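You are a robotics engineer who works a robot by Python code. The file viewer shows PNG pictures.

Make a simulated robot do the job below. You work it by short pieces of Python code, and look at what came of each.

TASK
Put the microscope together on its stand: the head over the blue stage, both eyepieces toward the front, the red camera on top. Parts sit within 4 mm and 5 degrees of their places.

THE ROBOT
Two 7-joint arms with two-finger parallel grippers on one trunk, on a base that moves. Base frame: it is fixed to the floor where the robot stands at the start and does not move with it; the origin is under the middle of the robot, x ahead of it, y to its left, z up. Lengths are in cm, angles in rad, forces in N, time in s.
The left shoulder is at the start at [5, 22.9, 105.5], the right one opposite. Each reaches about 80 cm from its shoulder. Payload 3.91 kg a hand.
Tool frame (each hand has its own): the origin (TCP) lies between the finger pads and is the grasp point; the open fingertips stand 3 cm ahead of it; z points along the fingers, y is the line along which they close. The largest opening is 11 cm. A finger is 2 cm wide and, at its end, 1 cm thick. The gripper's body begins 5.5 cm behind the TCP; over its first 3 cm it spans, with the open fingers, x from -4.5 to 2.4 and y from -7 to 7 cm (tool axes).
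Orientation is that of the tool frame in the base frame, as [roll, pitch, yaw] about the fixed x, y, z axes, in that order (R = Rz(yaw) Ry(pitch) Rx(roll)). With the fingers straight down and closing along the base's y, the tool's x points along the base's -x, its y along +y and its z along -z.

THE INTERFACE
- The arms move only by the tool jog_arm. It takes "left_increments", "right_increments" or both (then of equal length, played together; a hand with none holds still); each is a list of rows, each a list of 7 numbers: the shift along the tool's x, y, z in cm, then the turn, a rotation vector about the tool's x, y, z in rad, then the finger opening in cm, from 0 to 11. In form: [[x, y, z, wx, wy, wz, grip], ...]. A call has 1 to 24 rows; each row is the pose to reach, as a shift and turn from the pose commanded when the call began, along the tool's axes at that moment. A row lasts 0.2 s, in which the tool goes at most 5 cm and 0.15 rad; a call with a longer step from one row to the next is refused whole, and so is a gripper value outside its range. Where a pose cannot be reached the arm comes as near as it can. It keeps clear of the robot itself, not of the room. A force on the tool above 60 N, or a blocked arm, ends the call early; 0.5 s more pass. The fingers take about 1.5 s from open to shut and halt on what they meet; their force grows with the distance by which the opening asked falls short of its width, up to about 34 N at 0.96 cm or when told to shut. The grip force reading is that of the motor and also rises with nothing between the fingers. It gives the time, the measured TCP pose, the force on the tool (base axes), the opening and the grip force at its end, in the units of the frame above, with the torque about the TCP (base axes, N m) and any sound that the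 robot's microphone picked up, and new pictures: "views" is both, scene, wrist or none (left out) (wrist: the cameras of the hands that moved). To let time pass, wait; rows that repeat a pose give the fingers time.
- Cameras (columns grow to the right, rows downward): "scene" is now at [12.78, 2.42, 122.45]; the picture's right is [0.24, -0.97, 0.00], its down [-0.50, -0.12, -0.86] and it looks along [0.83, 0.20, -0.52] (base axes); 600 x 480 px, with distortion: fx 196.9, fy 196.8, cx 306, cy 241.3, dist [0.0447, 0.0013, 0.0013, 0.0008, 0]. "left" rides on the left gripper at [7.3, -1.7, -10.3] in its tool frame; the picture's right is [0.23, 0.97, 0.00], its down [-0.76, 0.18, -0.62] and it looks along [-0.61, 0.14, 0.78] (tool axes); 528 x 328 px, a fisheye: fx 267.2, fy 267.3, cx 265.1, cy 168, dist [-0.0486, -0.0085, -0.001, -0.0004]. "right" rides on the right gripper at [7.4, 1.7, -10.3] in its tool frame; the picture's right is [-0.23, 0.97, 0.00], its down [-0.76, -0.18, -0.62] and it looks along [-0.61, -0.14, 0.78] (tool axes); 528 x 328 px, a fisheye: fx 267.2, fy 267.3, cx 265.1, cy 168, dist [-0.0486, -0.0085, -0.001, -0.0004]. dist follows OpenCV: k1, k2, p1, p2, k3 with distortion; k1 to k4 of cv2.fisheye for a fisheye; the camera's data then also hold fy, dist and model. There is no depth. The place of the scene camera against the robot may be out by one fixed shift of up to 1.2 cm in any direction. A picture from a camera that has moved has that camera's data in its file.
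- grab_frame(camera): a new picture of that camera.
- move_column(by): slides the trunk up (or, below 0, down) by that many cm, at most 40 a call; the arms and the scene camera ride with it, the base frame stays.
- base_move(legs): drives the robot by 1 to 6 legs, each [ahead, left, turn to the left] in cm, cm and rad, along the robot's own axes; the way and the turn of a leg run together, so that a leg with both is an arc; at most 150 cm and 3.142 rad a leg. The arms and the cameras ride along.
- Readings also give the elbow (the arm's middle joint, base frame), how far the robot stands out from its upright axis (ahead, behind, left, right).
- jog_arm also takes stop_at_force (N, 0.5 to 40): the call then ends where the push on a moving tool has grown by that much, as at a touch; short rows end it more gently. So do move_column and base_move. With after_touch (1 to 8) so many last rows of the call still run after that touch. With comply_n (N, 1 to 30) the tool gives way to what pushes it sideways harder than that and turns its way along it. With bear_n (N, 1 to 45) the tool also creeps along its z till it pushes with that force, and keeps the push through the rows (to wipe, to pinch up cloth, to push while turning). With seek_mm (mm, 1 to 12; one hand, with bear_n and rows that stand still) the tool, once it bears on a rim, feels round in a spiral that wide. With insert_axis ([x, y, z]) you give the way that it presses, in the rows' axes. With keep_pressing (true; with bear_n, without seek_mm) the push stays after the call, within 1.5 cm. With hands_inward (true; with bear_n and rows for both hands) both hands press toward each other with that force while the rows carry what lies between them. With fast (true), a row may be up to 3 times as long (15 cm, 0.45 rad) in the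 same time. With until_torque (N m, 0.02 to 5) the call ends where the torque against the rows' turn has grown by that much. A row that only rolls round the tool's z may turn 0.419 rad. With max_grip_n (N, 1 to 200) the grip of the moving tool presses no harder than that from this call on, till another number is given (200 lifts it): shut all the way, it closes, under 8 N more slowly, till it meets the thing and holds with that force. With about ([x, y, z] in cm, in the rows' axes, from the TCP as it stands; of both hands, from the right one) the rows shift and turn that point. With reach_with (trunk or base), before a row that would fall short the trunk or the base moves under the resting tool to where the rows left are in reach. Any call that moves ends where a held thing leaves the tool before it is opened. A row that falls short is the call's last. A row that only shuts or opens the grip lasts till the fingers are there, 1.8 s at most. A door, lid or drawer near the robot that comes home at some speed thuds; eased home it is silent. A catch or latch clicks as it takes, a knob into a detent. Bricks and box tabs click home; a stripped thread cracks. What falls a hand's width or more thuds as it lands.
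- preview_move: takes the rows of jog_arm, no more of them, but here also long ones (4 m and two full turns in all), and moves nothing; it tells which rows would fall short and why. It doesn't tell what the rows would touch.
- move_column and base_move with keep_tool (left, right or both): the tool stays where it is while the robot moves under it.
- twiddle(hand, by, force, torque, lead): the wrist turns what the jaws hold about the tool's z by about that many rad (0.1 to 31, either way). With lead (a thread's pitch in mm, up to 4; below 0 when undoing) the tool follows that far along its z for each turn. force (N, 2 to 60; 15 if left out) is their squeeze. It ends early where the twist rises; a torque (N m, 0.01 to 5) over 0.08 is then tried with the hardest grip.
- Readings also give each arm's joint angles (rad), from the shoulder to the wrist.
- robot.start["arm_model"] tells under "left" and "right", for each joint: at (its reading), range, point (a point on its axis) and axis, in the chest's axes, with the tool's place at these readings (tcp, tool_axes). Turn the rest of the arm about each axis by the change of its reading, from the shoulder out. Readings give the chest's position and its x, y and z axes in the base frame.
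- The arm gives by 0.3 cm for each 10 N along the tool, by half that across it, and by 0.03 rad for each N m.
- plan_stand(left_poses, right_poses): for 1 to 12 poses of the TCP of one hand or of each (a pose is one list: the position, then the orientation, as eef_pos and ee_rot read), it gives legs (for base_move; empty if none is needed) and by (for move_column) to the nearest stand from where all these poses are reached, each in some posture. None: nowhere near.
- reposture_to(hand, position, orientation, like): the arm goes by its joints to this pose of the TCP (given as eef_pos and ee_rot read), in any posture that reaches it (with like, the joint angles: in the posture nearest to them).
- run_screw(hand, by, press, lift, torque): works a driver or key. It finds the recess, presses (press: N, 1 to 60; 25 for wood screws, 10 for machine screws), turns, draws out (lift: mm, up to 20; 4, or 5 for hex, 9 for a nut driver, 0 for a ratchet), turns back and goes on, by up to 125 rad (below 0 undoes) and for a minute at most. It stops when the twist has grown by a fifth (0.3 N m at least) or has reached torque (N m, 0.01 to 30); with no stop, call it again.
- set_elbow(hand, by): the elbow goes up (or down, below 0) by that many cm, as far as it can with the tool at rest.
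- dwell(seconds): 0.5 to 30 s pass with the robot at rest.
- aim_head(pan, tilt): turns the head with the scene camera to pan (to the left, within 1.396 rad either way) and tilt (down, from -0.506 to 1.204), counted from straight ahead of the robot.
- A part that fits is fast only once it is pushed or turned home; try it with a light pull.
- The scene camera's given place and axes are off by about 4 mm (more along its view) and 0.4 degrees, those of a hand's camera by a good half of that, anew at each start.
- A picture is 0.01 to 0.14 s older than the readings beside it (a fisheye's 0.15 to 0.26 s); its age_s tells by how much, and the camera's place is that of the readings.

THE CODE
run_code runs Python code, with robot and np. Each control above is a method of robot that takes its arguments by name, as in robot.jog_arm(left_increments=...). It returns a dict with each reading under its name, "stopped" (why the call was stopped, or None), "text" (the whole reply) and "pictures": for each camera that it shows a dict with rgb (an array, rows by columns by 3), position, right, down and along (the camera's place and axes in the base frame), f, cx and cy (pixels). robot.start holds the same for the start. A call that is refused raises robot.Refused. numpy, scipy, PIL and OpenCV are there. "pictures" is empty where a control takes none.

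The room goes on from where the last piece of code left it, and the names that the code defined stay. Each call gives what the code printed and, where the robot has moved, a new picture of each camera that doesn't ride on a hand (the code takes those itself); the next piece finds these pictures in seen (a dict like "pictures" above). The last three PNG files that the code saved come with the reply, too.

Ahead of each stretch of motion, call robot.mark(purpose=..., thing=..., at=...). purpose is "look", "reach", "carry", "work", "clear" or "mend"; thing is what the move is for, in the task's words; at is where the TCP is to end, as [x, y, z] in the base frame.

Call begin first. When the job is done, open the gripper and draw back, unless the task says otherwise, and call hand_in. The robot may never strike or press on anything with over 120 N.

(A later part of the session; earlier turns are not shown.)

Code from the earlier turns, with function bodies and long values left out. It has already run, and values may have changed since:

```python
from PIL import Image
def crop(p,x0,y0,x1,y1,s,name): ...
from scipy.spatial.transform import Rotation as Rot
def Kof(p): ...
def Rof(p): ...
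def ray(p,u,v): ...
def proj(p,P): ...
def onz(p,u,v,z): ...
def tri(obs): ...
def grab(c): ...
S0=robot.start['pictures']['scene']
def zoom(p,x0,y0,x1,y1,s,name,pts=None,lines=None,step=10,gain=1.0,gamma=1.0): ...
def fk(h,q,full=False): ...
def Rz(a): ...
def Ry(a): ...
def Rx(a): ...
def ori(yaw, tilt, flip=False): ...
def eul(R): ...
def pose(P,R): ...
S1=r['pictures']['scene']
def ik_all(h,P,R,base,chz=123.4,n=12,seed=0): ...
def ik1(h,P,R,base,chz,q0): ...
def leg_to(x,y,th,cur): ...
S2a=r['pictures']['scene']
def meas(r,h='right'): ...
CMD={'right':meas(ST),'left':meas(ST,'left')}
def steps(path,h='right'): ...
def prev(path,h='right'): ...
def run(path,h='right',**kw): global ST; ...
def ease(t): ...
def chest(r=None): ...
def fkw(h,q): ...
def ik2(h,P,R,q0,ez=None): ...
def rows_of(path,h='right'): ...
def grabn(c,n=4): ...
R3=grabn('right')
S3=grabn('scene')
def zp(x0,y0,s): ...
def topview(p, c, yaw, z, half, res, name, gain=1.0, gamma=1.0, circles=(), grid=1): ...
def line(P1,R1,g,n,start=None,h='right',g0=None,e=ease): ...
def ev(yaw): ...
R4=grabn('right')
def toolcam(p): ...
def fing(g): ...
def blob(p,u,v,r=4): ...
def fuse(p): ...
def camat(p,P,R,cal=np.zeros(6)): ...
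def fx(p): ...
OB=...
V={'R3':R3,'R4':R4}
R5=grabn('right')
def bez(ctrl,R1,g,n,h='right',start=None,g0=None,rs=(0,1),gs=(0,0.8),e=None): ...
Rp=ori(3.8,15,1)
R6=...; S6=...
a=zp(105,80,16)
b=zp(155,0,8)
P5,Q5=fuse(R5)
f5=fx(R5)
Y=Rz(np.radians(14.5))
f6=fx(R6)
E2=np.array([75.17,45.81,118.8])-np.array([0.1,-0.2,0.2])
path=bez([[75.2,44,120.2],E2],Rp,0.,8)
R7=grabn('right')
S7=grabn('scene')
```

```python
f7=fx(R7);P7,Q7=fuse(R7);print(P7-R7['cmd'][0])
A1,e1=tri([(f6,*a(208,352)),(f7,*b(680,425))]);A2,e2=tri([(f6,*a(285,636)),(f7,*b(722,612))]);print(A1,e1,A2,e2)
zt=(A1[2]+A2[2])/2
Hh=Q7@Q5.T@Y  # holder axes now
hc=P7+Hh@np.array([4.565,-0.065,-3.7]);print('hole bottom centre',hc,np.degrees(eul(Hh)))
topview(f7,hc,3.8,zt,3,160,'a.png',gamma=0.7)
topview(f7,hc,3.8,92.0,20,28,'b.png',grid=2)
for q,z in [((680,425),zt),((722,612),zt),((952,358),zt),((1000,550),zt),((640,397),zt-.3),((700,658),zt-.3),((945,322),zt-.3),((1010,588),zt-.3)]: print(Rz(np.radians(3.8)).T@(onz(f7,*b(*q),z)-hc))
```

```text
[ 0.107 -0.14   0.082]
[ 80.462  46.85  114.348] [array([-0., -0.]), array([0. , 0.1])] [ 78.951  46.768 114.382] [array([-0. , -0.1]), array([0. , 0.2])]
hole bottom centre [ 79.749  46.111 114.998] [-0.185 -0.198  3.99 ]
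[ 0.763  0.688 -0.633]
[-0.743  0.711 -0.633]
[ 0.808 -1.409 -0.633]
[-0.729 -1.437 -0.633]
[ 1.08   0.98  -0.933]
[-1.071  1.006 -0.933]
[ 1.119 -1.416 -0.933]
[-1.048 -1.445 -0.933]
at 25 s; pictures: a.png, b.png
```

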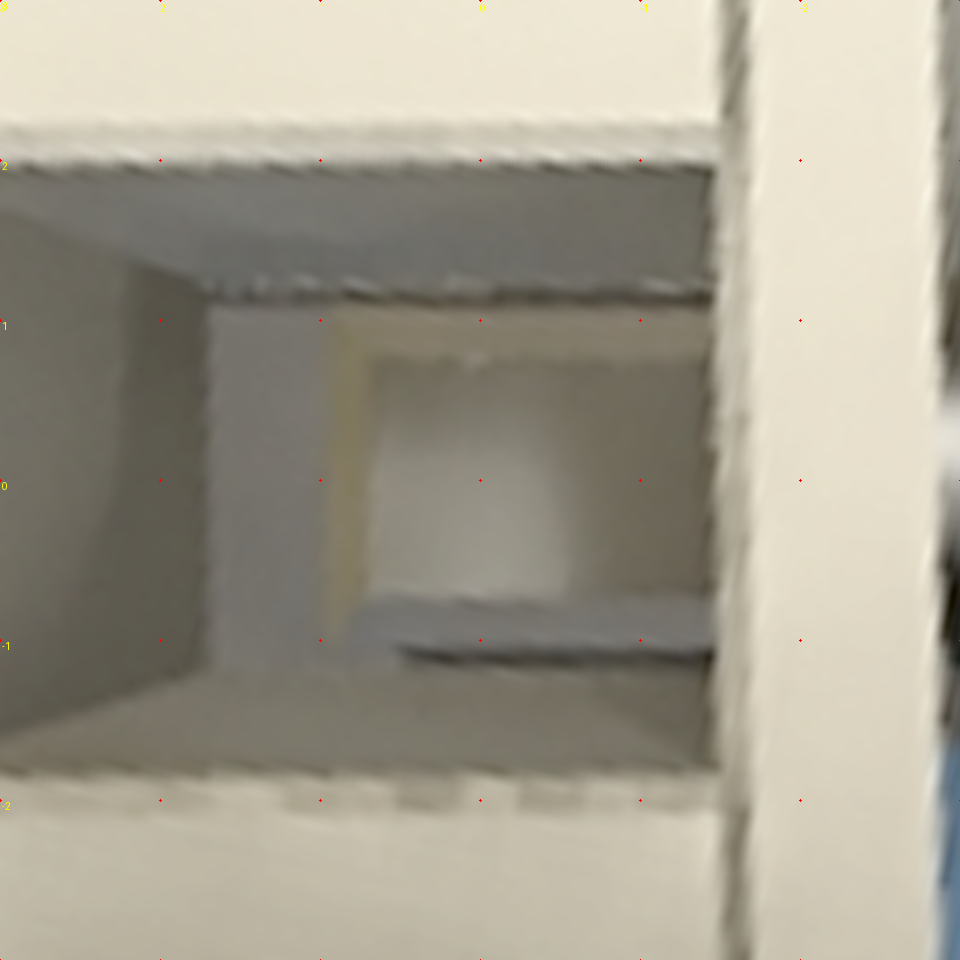

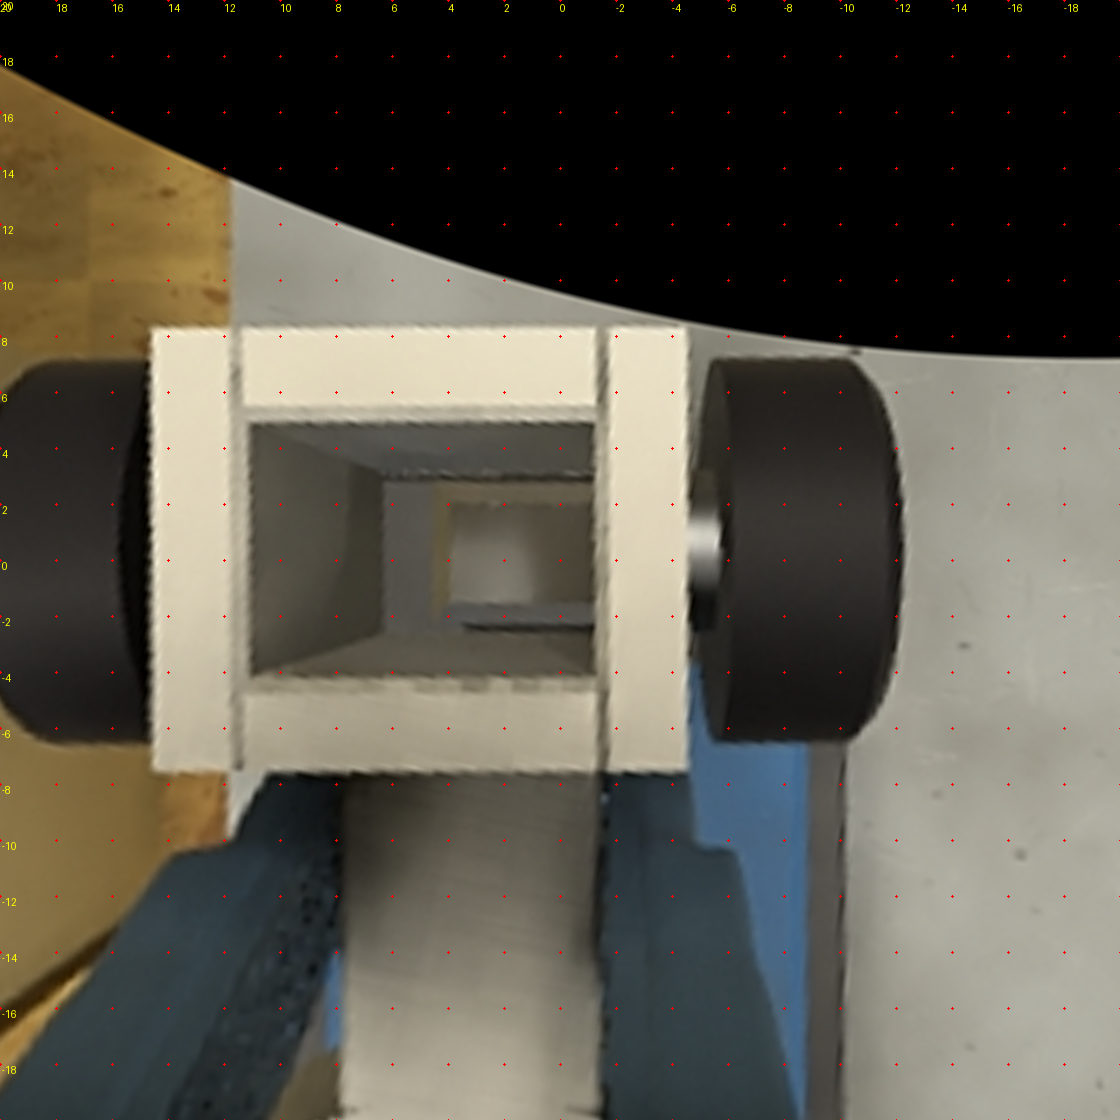

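```python
c=zp(205,170,12)
o,d=ray(S7,*c(540,800));o2,d2=ray(S6,*zp(230,170,12)(203,508))
print('collar top z vs post top-front z',(o+d*(78.9-o[0])/d[0])[2],(o2+d2*(79.0-o2[0])/d2[0])[2])
lat=ev(93.8);B=E2-0.49*lat+0.02*ev(3.8)
Rp2=Rot.from_rotvec(np.radians([0.1,0.15,-0.1])).as_matrix()@Rp
dz=[0,0.1]+list(0.1+0.2*np.arange(1,7))+list(1.3+0.7*np.arange(1,10))+list(7.6+0.25*np.arange(1,8))
path=[(B-[0,0,z],Rp2,0.) for z in dz];print(len(path))
r=run(path,stop_at_force=6);R8=grabn('right');S8=grabn('scene');zoom(R8,100,0,400,220,4,'a.png',gamma=0.7);zoom(S8,205,190,285,280,11,'b.png',step=5)
```

```text
collar top z vs post top-front z 105.46694009448356 113.98941844595198
24
stopped: None | meas-cmd [ 0.058 -0.142  0.26 ] [-0.147  0.065  0.188]
time: 31.0
right_eef_pos: [75.18, 45.38, 109.51]
right_ee_rot: [3.141, -0.258, 0.068]
right_contact_force: [-1.4, 1.2, -4.8]
right_ft_torque: [0.02, -0.02, 0.06]
right_finger_gap: 3.17
right_grasp_force: 34.0
right_joint angles: [2.014, 0.895, -2.079, 1.543, -1.552, 1.401, 1.473]
right_elbow: [66.41, 15.4, 131.67]
right joints allow a turn about the tool's z of: [1.396, -4.363]
robot x, y, heading: [14.72, 22.39, 0.945]
chest position: [14.98, 22.77, 123.48]
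at 31 s; pictures: scene, a.png, b.png
```

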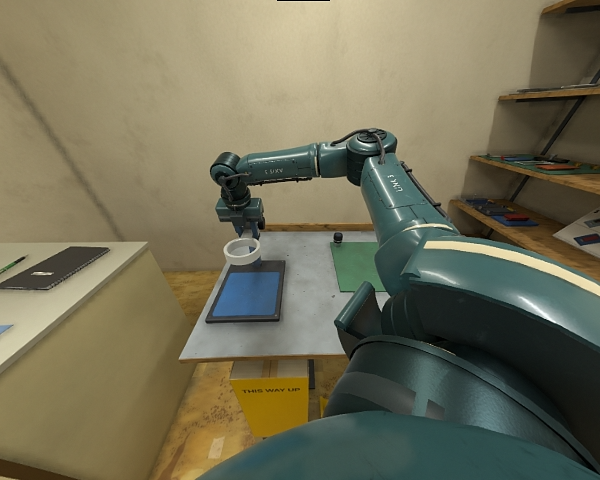

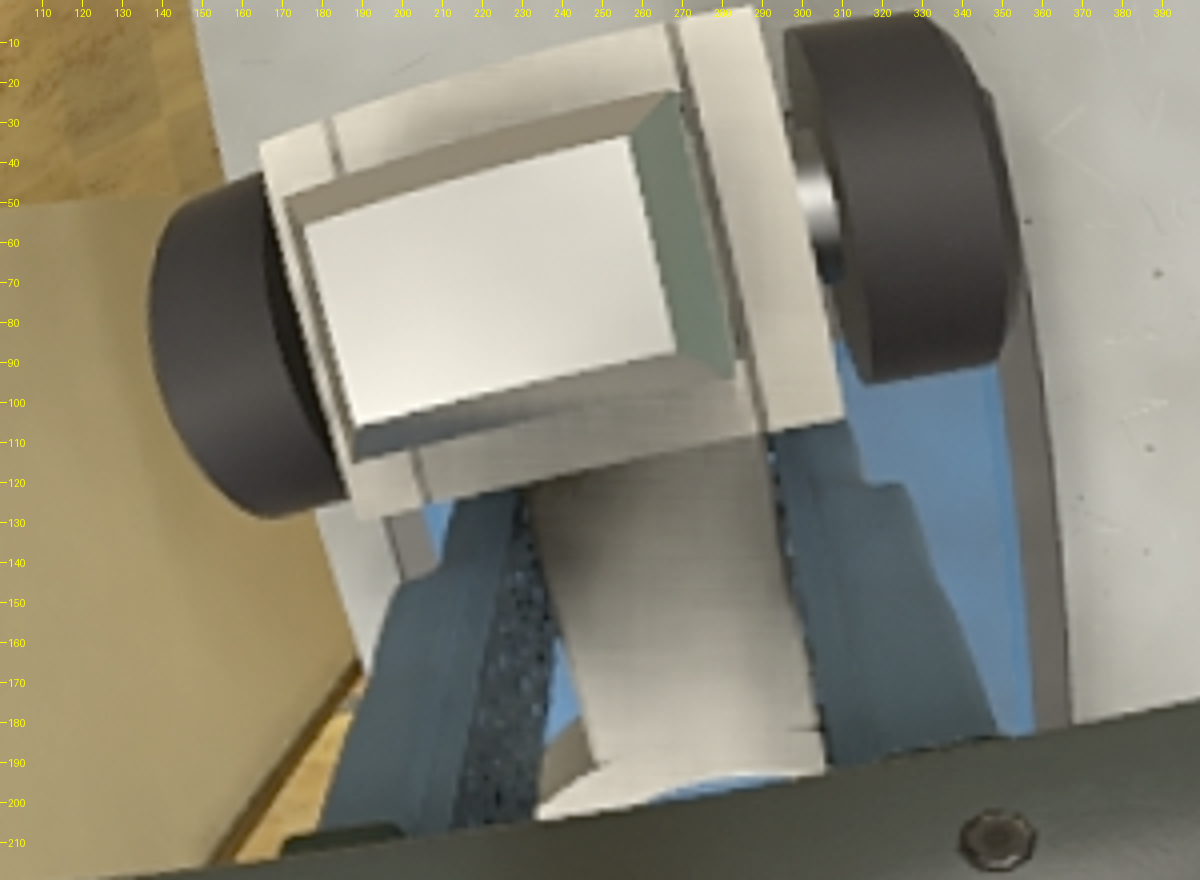

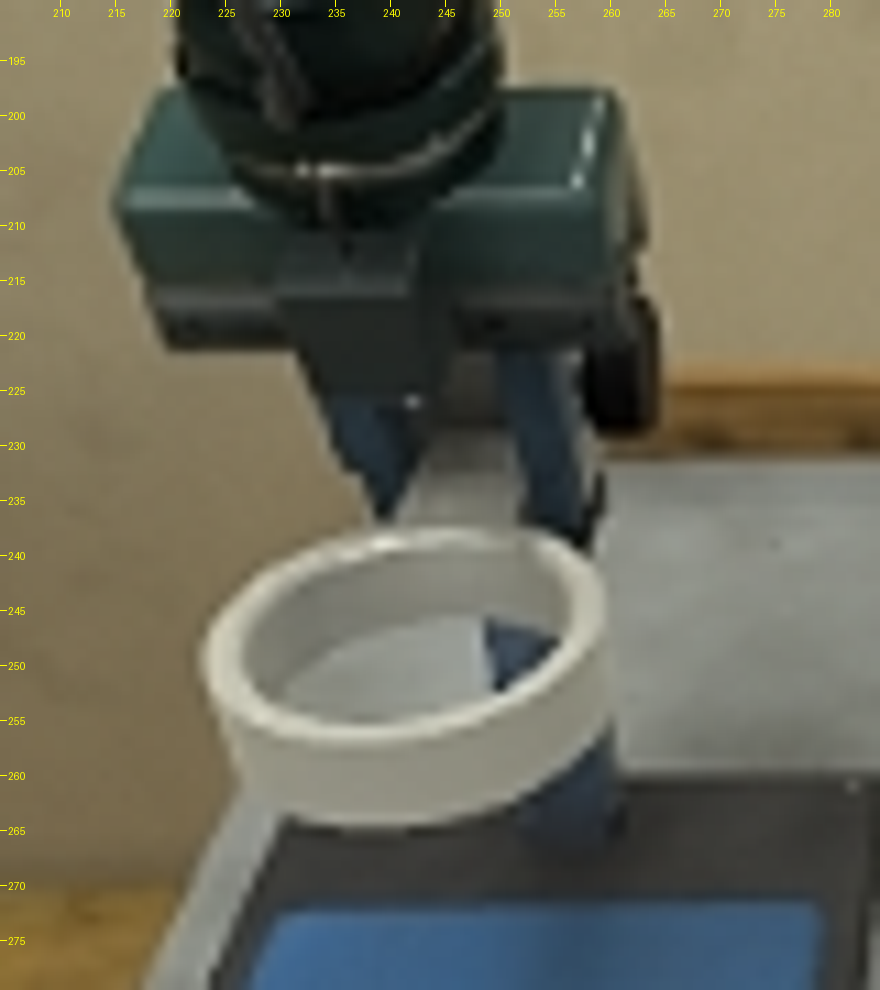

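```python
V['R8']=R8
Pc,Rc=CMD['right']
robot.mark(purpose='work',thing='microscope head holder',at=(Pc-[0,0,0.5]).tolist())
path=[(Pc-[0,0,z],Rc,0.) for z in 0.12*np.arange(1,13)]
r=run(path,stop_at_force=14);R9=grabn('right');S9=grabn('scene');zoom(R9,100,0,400,220,4,'a.png',gamma=0.7);zoom(S9,205,190,285,280,11,'b.png',step=5)
```

```text
stopped: stopped in row 12 (right hand): the force on the tool changed by as much as was asked; the commanded pose now lies on the row's line, as far along as the tool got | meas-cmd [ 0.058 -0.192  0.9  ] [-0.124 -0.278  0.187]
time: 34.2
right_eef_pos: [75.18, 45.33, 108.71]
right_ee_rot: [3.141, -0.264, 0.068]
right_contact_force: [-1.1, 0.7, -1.5]
right_ft_torque: [-0.02, -0.06, 0.03]
right_finger_gap: 3.17
right_grasp_force: 34.5
right_joint angles: [2.023, 0.89, -2.11, 1.55, -1.55, 1.375, 1.484]
right_elbow: [66.11, 15.46, 131.56]
right joints allow a turn about the tool's z of: [1.396, -4.363]
robot x, y, heading: [14.72, 22.39, 0.945]
chest position: [14.96, 22.88, 123.26]
stopped in row 12 (right hand): the force on the tool changed by as much as was asked; the commanded pose now lies on the row's line, as far along as the tool got
at 34 s; pictures: scene, a.png, b.png
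```

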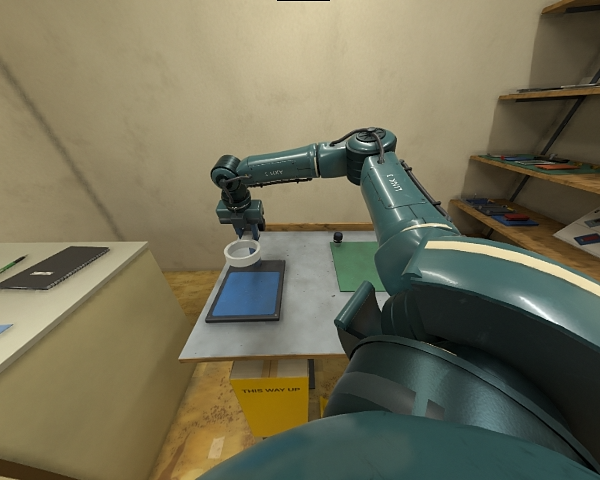

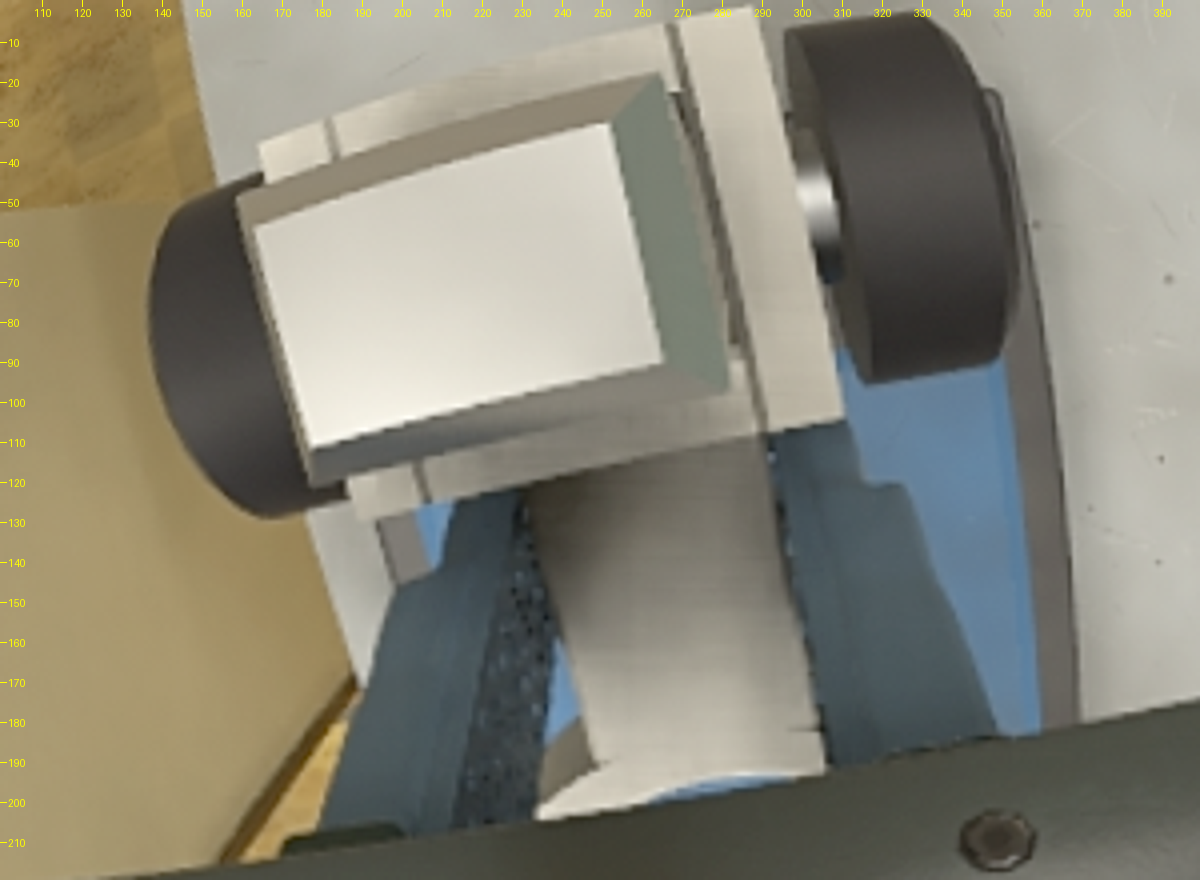

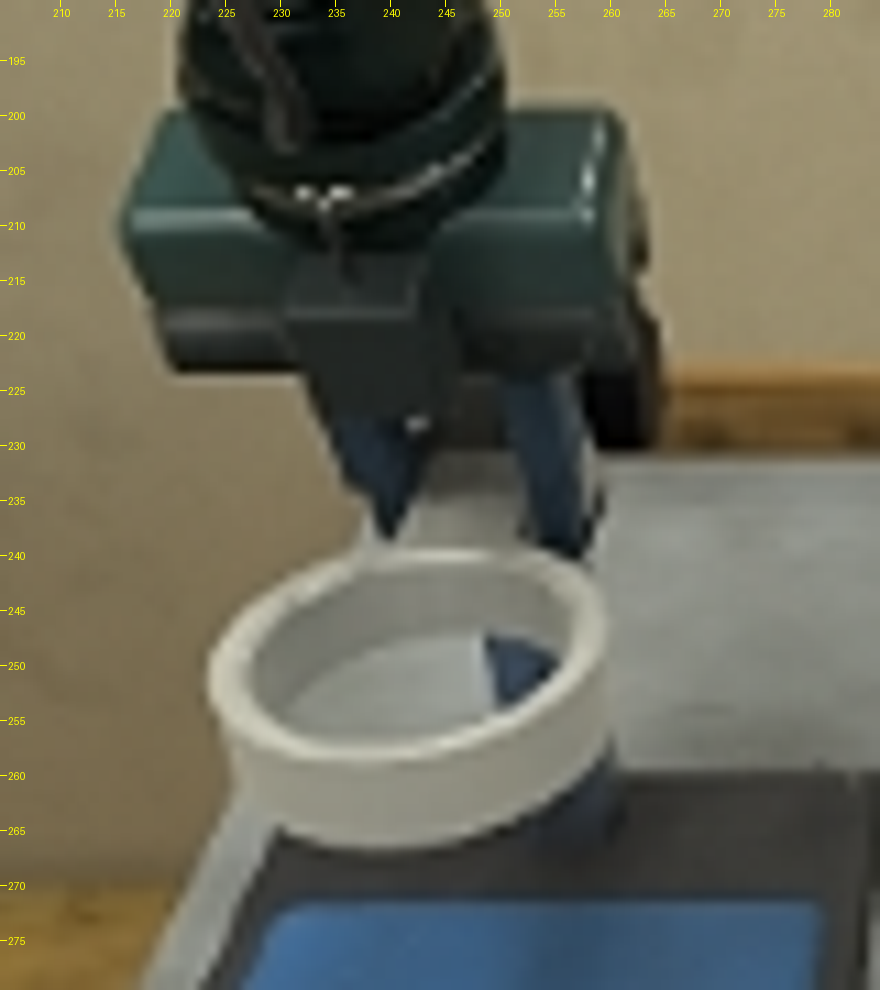

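```python
V['R9']=R9;f9=fx(R9);P9,Q9=fuse(R9);H9=Q9@Q5.T@Y
hc9=P9+H9@np.array([4.565,-0.065,-3.75]);print(P9,hc9,np.degrees(eul(H9)))
c=zp(100,0,4)
for z in (113.6,113.9,114.2):
    q=np.array([onz(f9,*c(*u),z) for u in [(236,196),(660,72),(728,390),(311,487)]]);print(z,np.linalg.norm(q-np.roll(q,1,0),axis=1),q.mean(0))
def box(c,yaw,a,b,z): return np.array([[c[0],c[1],z]+Rz(np.radians(yaw))@[i*a/2,j*b/2,0] for i,j in[(1,1),(1,-1),(-1,-1),(-1,1),(1,1)]])
c2=zp(380,150,6)
def onx(p,u,v,x): o,d=ray(p,u,v);return o+d*(x-o[0])/d[0]
print('S2a chamfer base',onx(S2a,*c2(1043,131),79.2),'collar top',onx(S2a,*c2(807,333),79.2),'foot',onx(S2a,*c2(571,546),79.2))
# head: earlier views
zoom(R4,420,60,528,300,4.5,'a.png',gamma=0.7)
zoom(S1,365,130,425,195,16,'b.png',gamma=0.6,step=5)
zoom(S3,408,225,465,285,16,'c.png',gamma=0.6,step=5)
```

```text
[ 75.205  45.342 108.797] [ 79.77   45.587 105.054] [-0.112 -0.086  3.973]
113.6 [2.247 3.07  2.229 3.057] [ 79.725  45.645 113.6  ]
113.9 [2.152 2.94  2.135 2.928] [ 79.727  45.572 113.9  ]
114.2 [2.057 2.81  2.04  2.798] [ 79.728  45.499 114.2  ]
S2a chamfer base [ 79.2    45.996 113.19 ] collar top [ 79.2    46.078 104.597] foot [79.2   45.998 91.419]
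at 34 s; pictures: a.png, b.png, c.png
```

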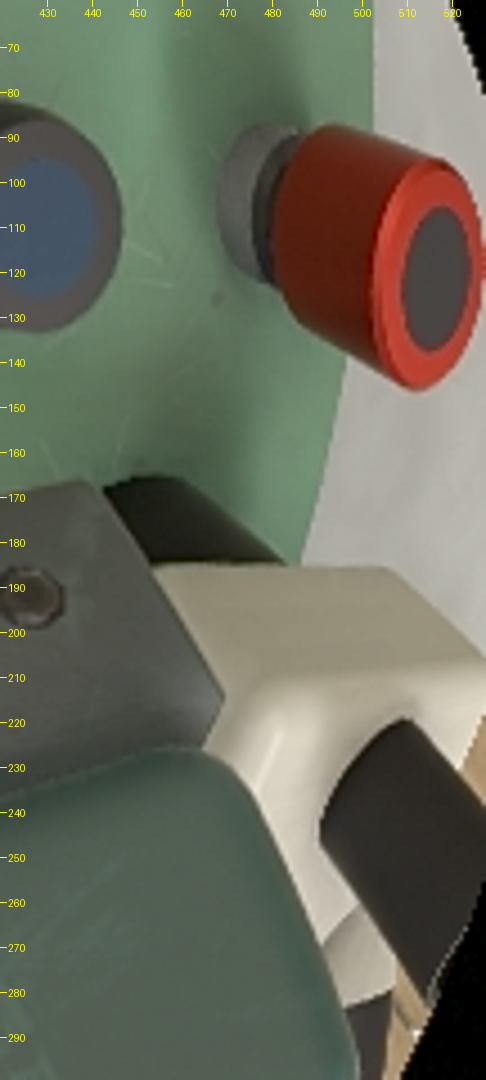

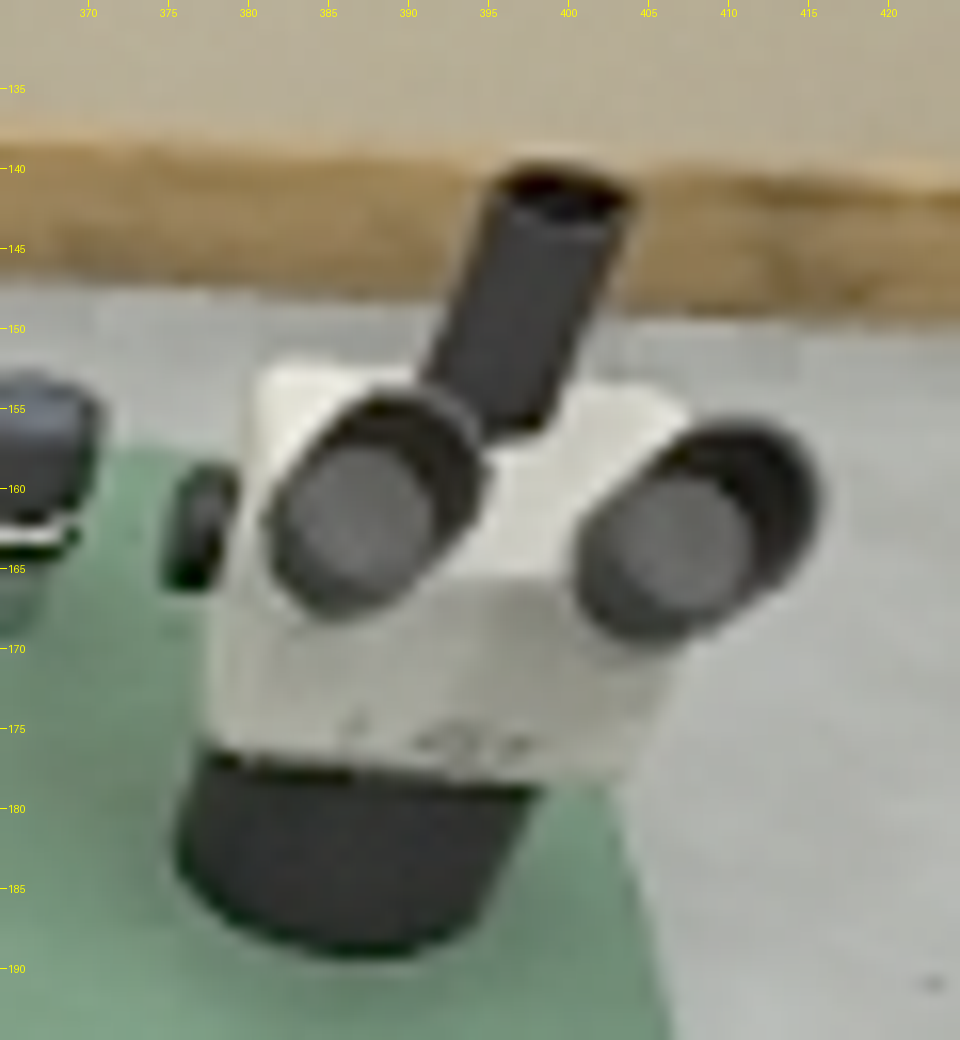

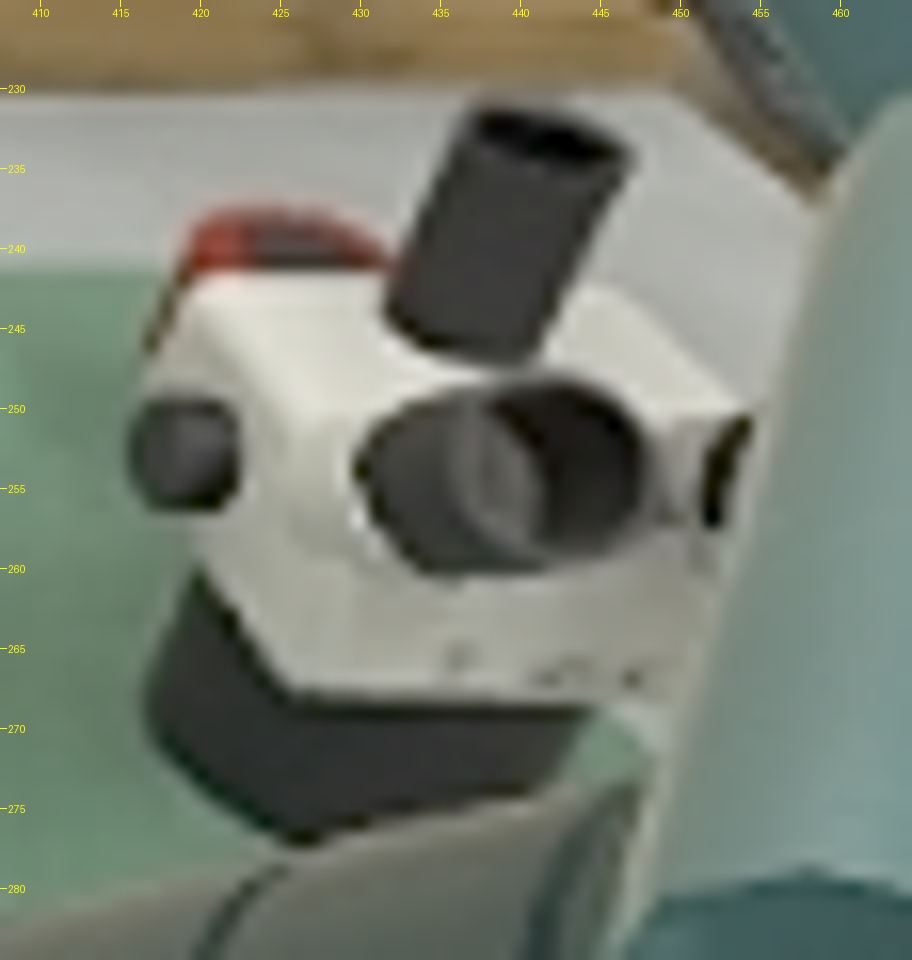

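```python
c=zp(408,225,16)
PT,e=tri([(S0,413,182.7),(S1,399.5,141.6),(S3,*c(550,135))]);print(PT,e)
print(tri([(S0,405,197.3),(S1,388.5,159.8),(S3,*c(552,463))]))
Pc,Rc=CMD['right']
Rh=ori(-3,20,1);Gh=np.array([82.0,-15.0,104.6]);Hv=Gh-9*Rh[:,2]
p1=[(Pc,Rc,5.5)]
p2=bez([Pc+[-3,0,16],[72,30,120],[74,-12,121],Hv],Rh,6.0,23,g0=5.5,rs=(0.2,1))
path=p1+p2
t=robot.preview_move(right_increments=rows_of(path))['text'];print(t,steps(path));print(np.array([p[0] for p in path]))
```

```text
[ 82.858 -15.192 105.714] [array([0.1, 0.1]), array([ 0.3, -0.7]), array([-0.2,  0.5])]
(array([ 75.182, -12.235, 103.317]), [array([-0., -0.]), array([ 0.4, -0.5]), array([-0.3,  0.5])])
every row is in reach (np.float64(4.497179060839055), 0.009988498210889173)
[[ 75.18   45.33  108.71 ]
 [ 75.11   45.327 109.083]
 [ 74.905  45.278 110.157]
 [ 74.575  45.049 111.85 ]
 [ 74.138  44.352 114.013]
 [ 73.663  42.741 116.272]
 [ 73.28   40.049 118.064]
 [ 73.051  36.602 119.212]
 [ 72.958  32.709 119.873]
 [ 72.972  28.532 120.204]
 [ 73.076  24.173 120.308]
 [ 73.257  19.714 120.246]
 [ 73.507  15.228 120.055]
 [ 73.821  10.786 119.759]
 [ 74.196   6.458 119.37 ]
 [ 74.628   2.317 118.894]
 [ 75.116  -1.565 118.331]
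 [ 75.659  -5.11  117.677]
 [ 76.255  -8.238 116.924]
 [ 76.9   -10.855 116.067]
 [ 77.579 -12.855 115.114]
 [ 78.236 -14.132 114.139]
 [ 78.737 -14.707 113.359]
 [ 78.926 -14.839 113.057]]
at 34 s; pictures: scene
```

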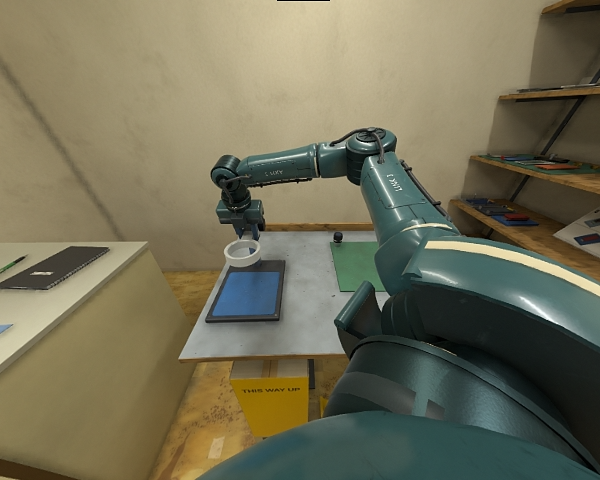

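```python
U=Pc+[-1.6,-0.6,7.5]
robot.mark(purpose='clear',thing='microscope head holder',at=U.tolist())
r=run([(Pc,Rc,5.5)]+bez([Pc+[-0.5,0,4],U],Rc,5.5,5,g0=5.5));R10=grabn('right',2);V['R10']=R10;S10=grabn('scene',2)
Gh=np.array([82.2,-15.2,104.6]);Hv=Gh-9*Rh[:,2]
path=bez([[72,35,120],[74,-10,120],Hv],Rh,6.0,21)
t=robot.preview_move(right_increments=rows_of(path))['text'];print(t,steps(path))
if t.startswith('every'):
    robot.mark(purpose='reach',thing='microscope head',at=Gh.tolist())
    r=run(path);R11=grabn('right');V['R11']=R11
zoom(R10,0,0,528,328,2.5,'a.png',step=20);zoom(R11,0,0,528,328,2.5,'b.png',step=20,gamma=0.7)
```

```text
stopped: None | meas-cmd [ 0.06  0.01 -0.08] [-0.008  0.114  0.   ]
time: 36.7
right_eef_pos: [73.64, 44.74, 116.13]
right_ee_rot: [3.141, -0.262, 0.068]
right_contact_force: [0.8, -0.6, 0.2]
right_ft_torque: [-0.02, 0.04, -0.03]
right_finger_gap: 5.47
right_grasp_force: 0.1
right_joint angles: [2.145, 0.894, -2.042, 1.566, -1.485, 1.541, 1.468]
right_elbow: [65.7, 14.16, 133.89]
right joints allow a turn about the tool's z of: [1.571, -4.363]
robot x, y, heading: [14.72, 22.38, 0.945]
chest position: [14.96, 22.86, 123.28]
every row is in reach (np.float64(4.4035908850686365), 0.008758619930651874)
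stopped: None | meas-cmd [-0.276 -0.061 -0.087] [ 0.26   0.219 -0.234]
time: 41.3
right_eef_pos: [78.85, -15.1, 112.97]
right_ee_rot: [-3.137, -0.345, -0.058]
right_contact_force: [0.3, -0.4, 0.2]
right_ft_torque: [-0.03, 0.0, -0.01]
right_finger_gap: 6.08
right_grasp_force: 0.0
right_joint angles: [1.66, 2.339, -1.332, 1.548, -1.705, 1.532, 0.183]
right_elbow: [43.75, -16.67, 122.16]
right joints allow a turn about the tool's z of: [2.793, -3.142]
robot x, y, heading: [14.72, 22.39, 0.945]
chest position: [14.96, 22.85, 123.29]
at 41 s; pictures: scene, a.png, b.png
```

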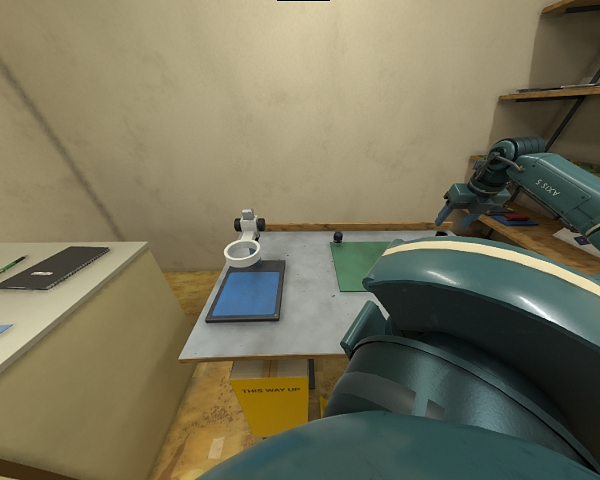

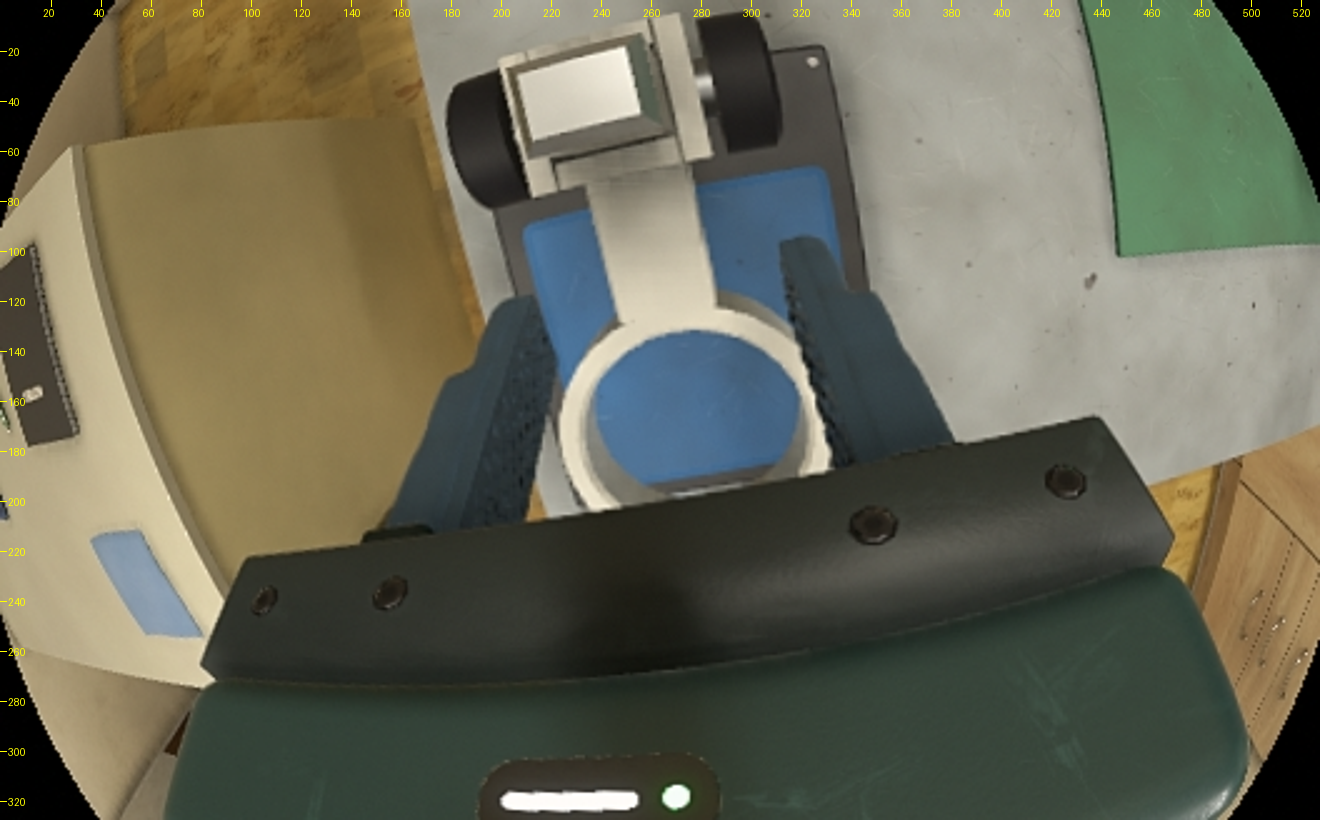

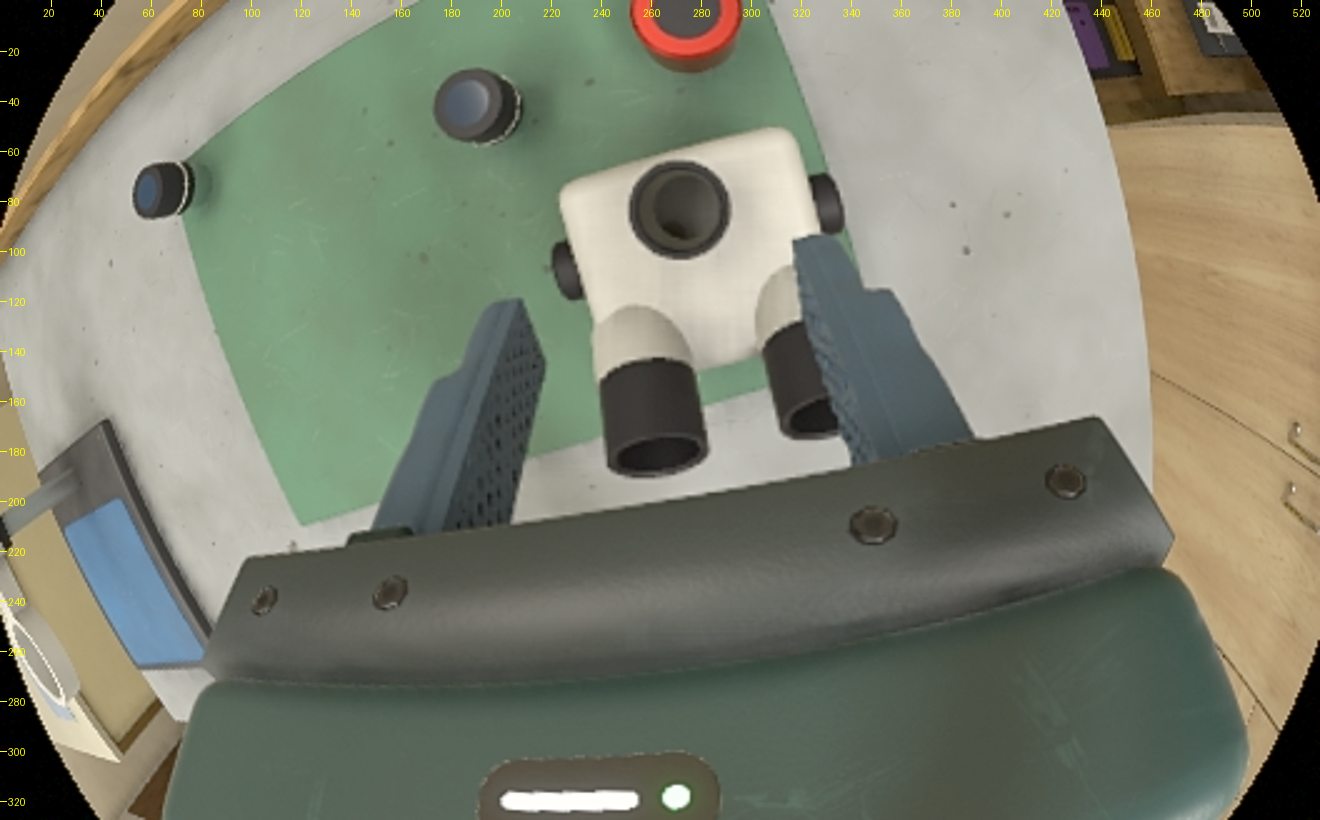

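```python
f11=fx(R11);print(f11['position'],fuse(R11)[0]-R11['cmd'][0])
pt=onz(f11,271.5,83.2,105.7);print(pt)
topview(f11,pt-3*ev(0),0,100.6,8,70,'a.png',gamma=0.7)
zoom(R11,210,40,350,200,7,'b.png',gamma=0.6)
im=Image.new('RGB',(1500,800))
zoom(R4,430,150,528,300,5,'t.png',gamma=0.6);im.paste(Image.open('t.png'),(0,0))
zoom(R5,440,190,528,328,5,'t.png',gamma=0.6);im.paste(Image.open('t.png'),(500,0))
zoom(R6,475,30,528,110,10,'t.png',gamma=0.6);im.paste(Image.open('t.png'),(950,0))
import os;os.remove('t.png');im.save('c.png')
```

```text
[ 82.315 -17.009 125.198] [-0.151 -0.012 -0.066]
[ 82.299 -15.867 105.7  ]
at 41 s; pictures: a.png, b.png, c.png
```

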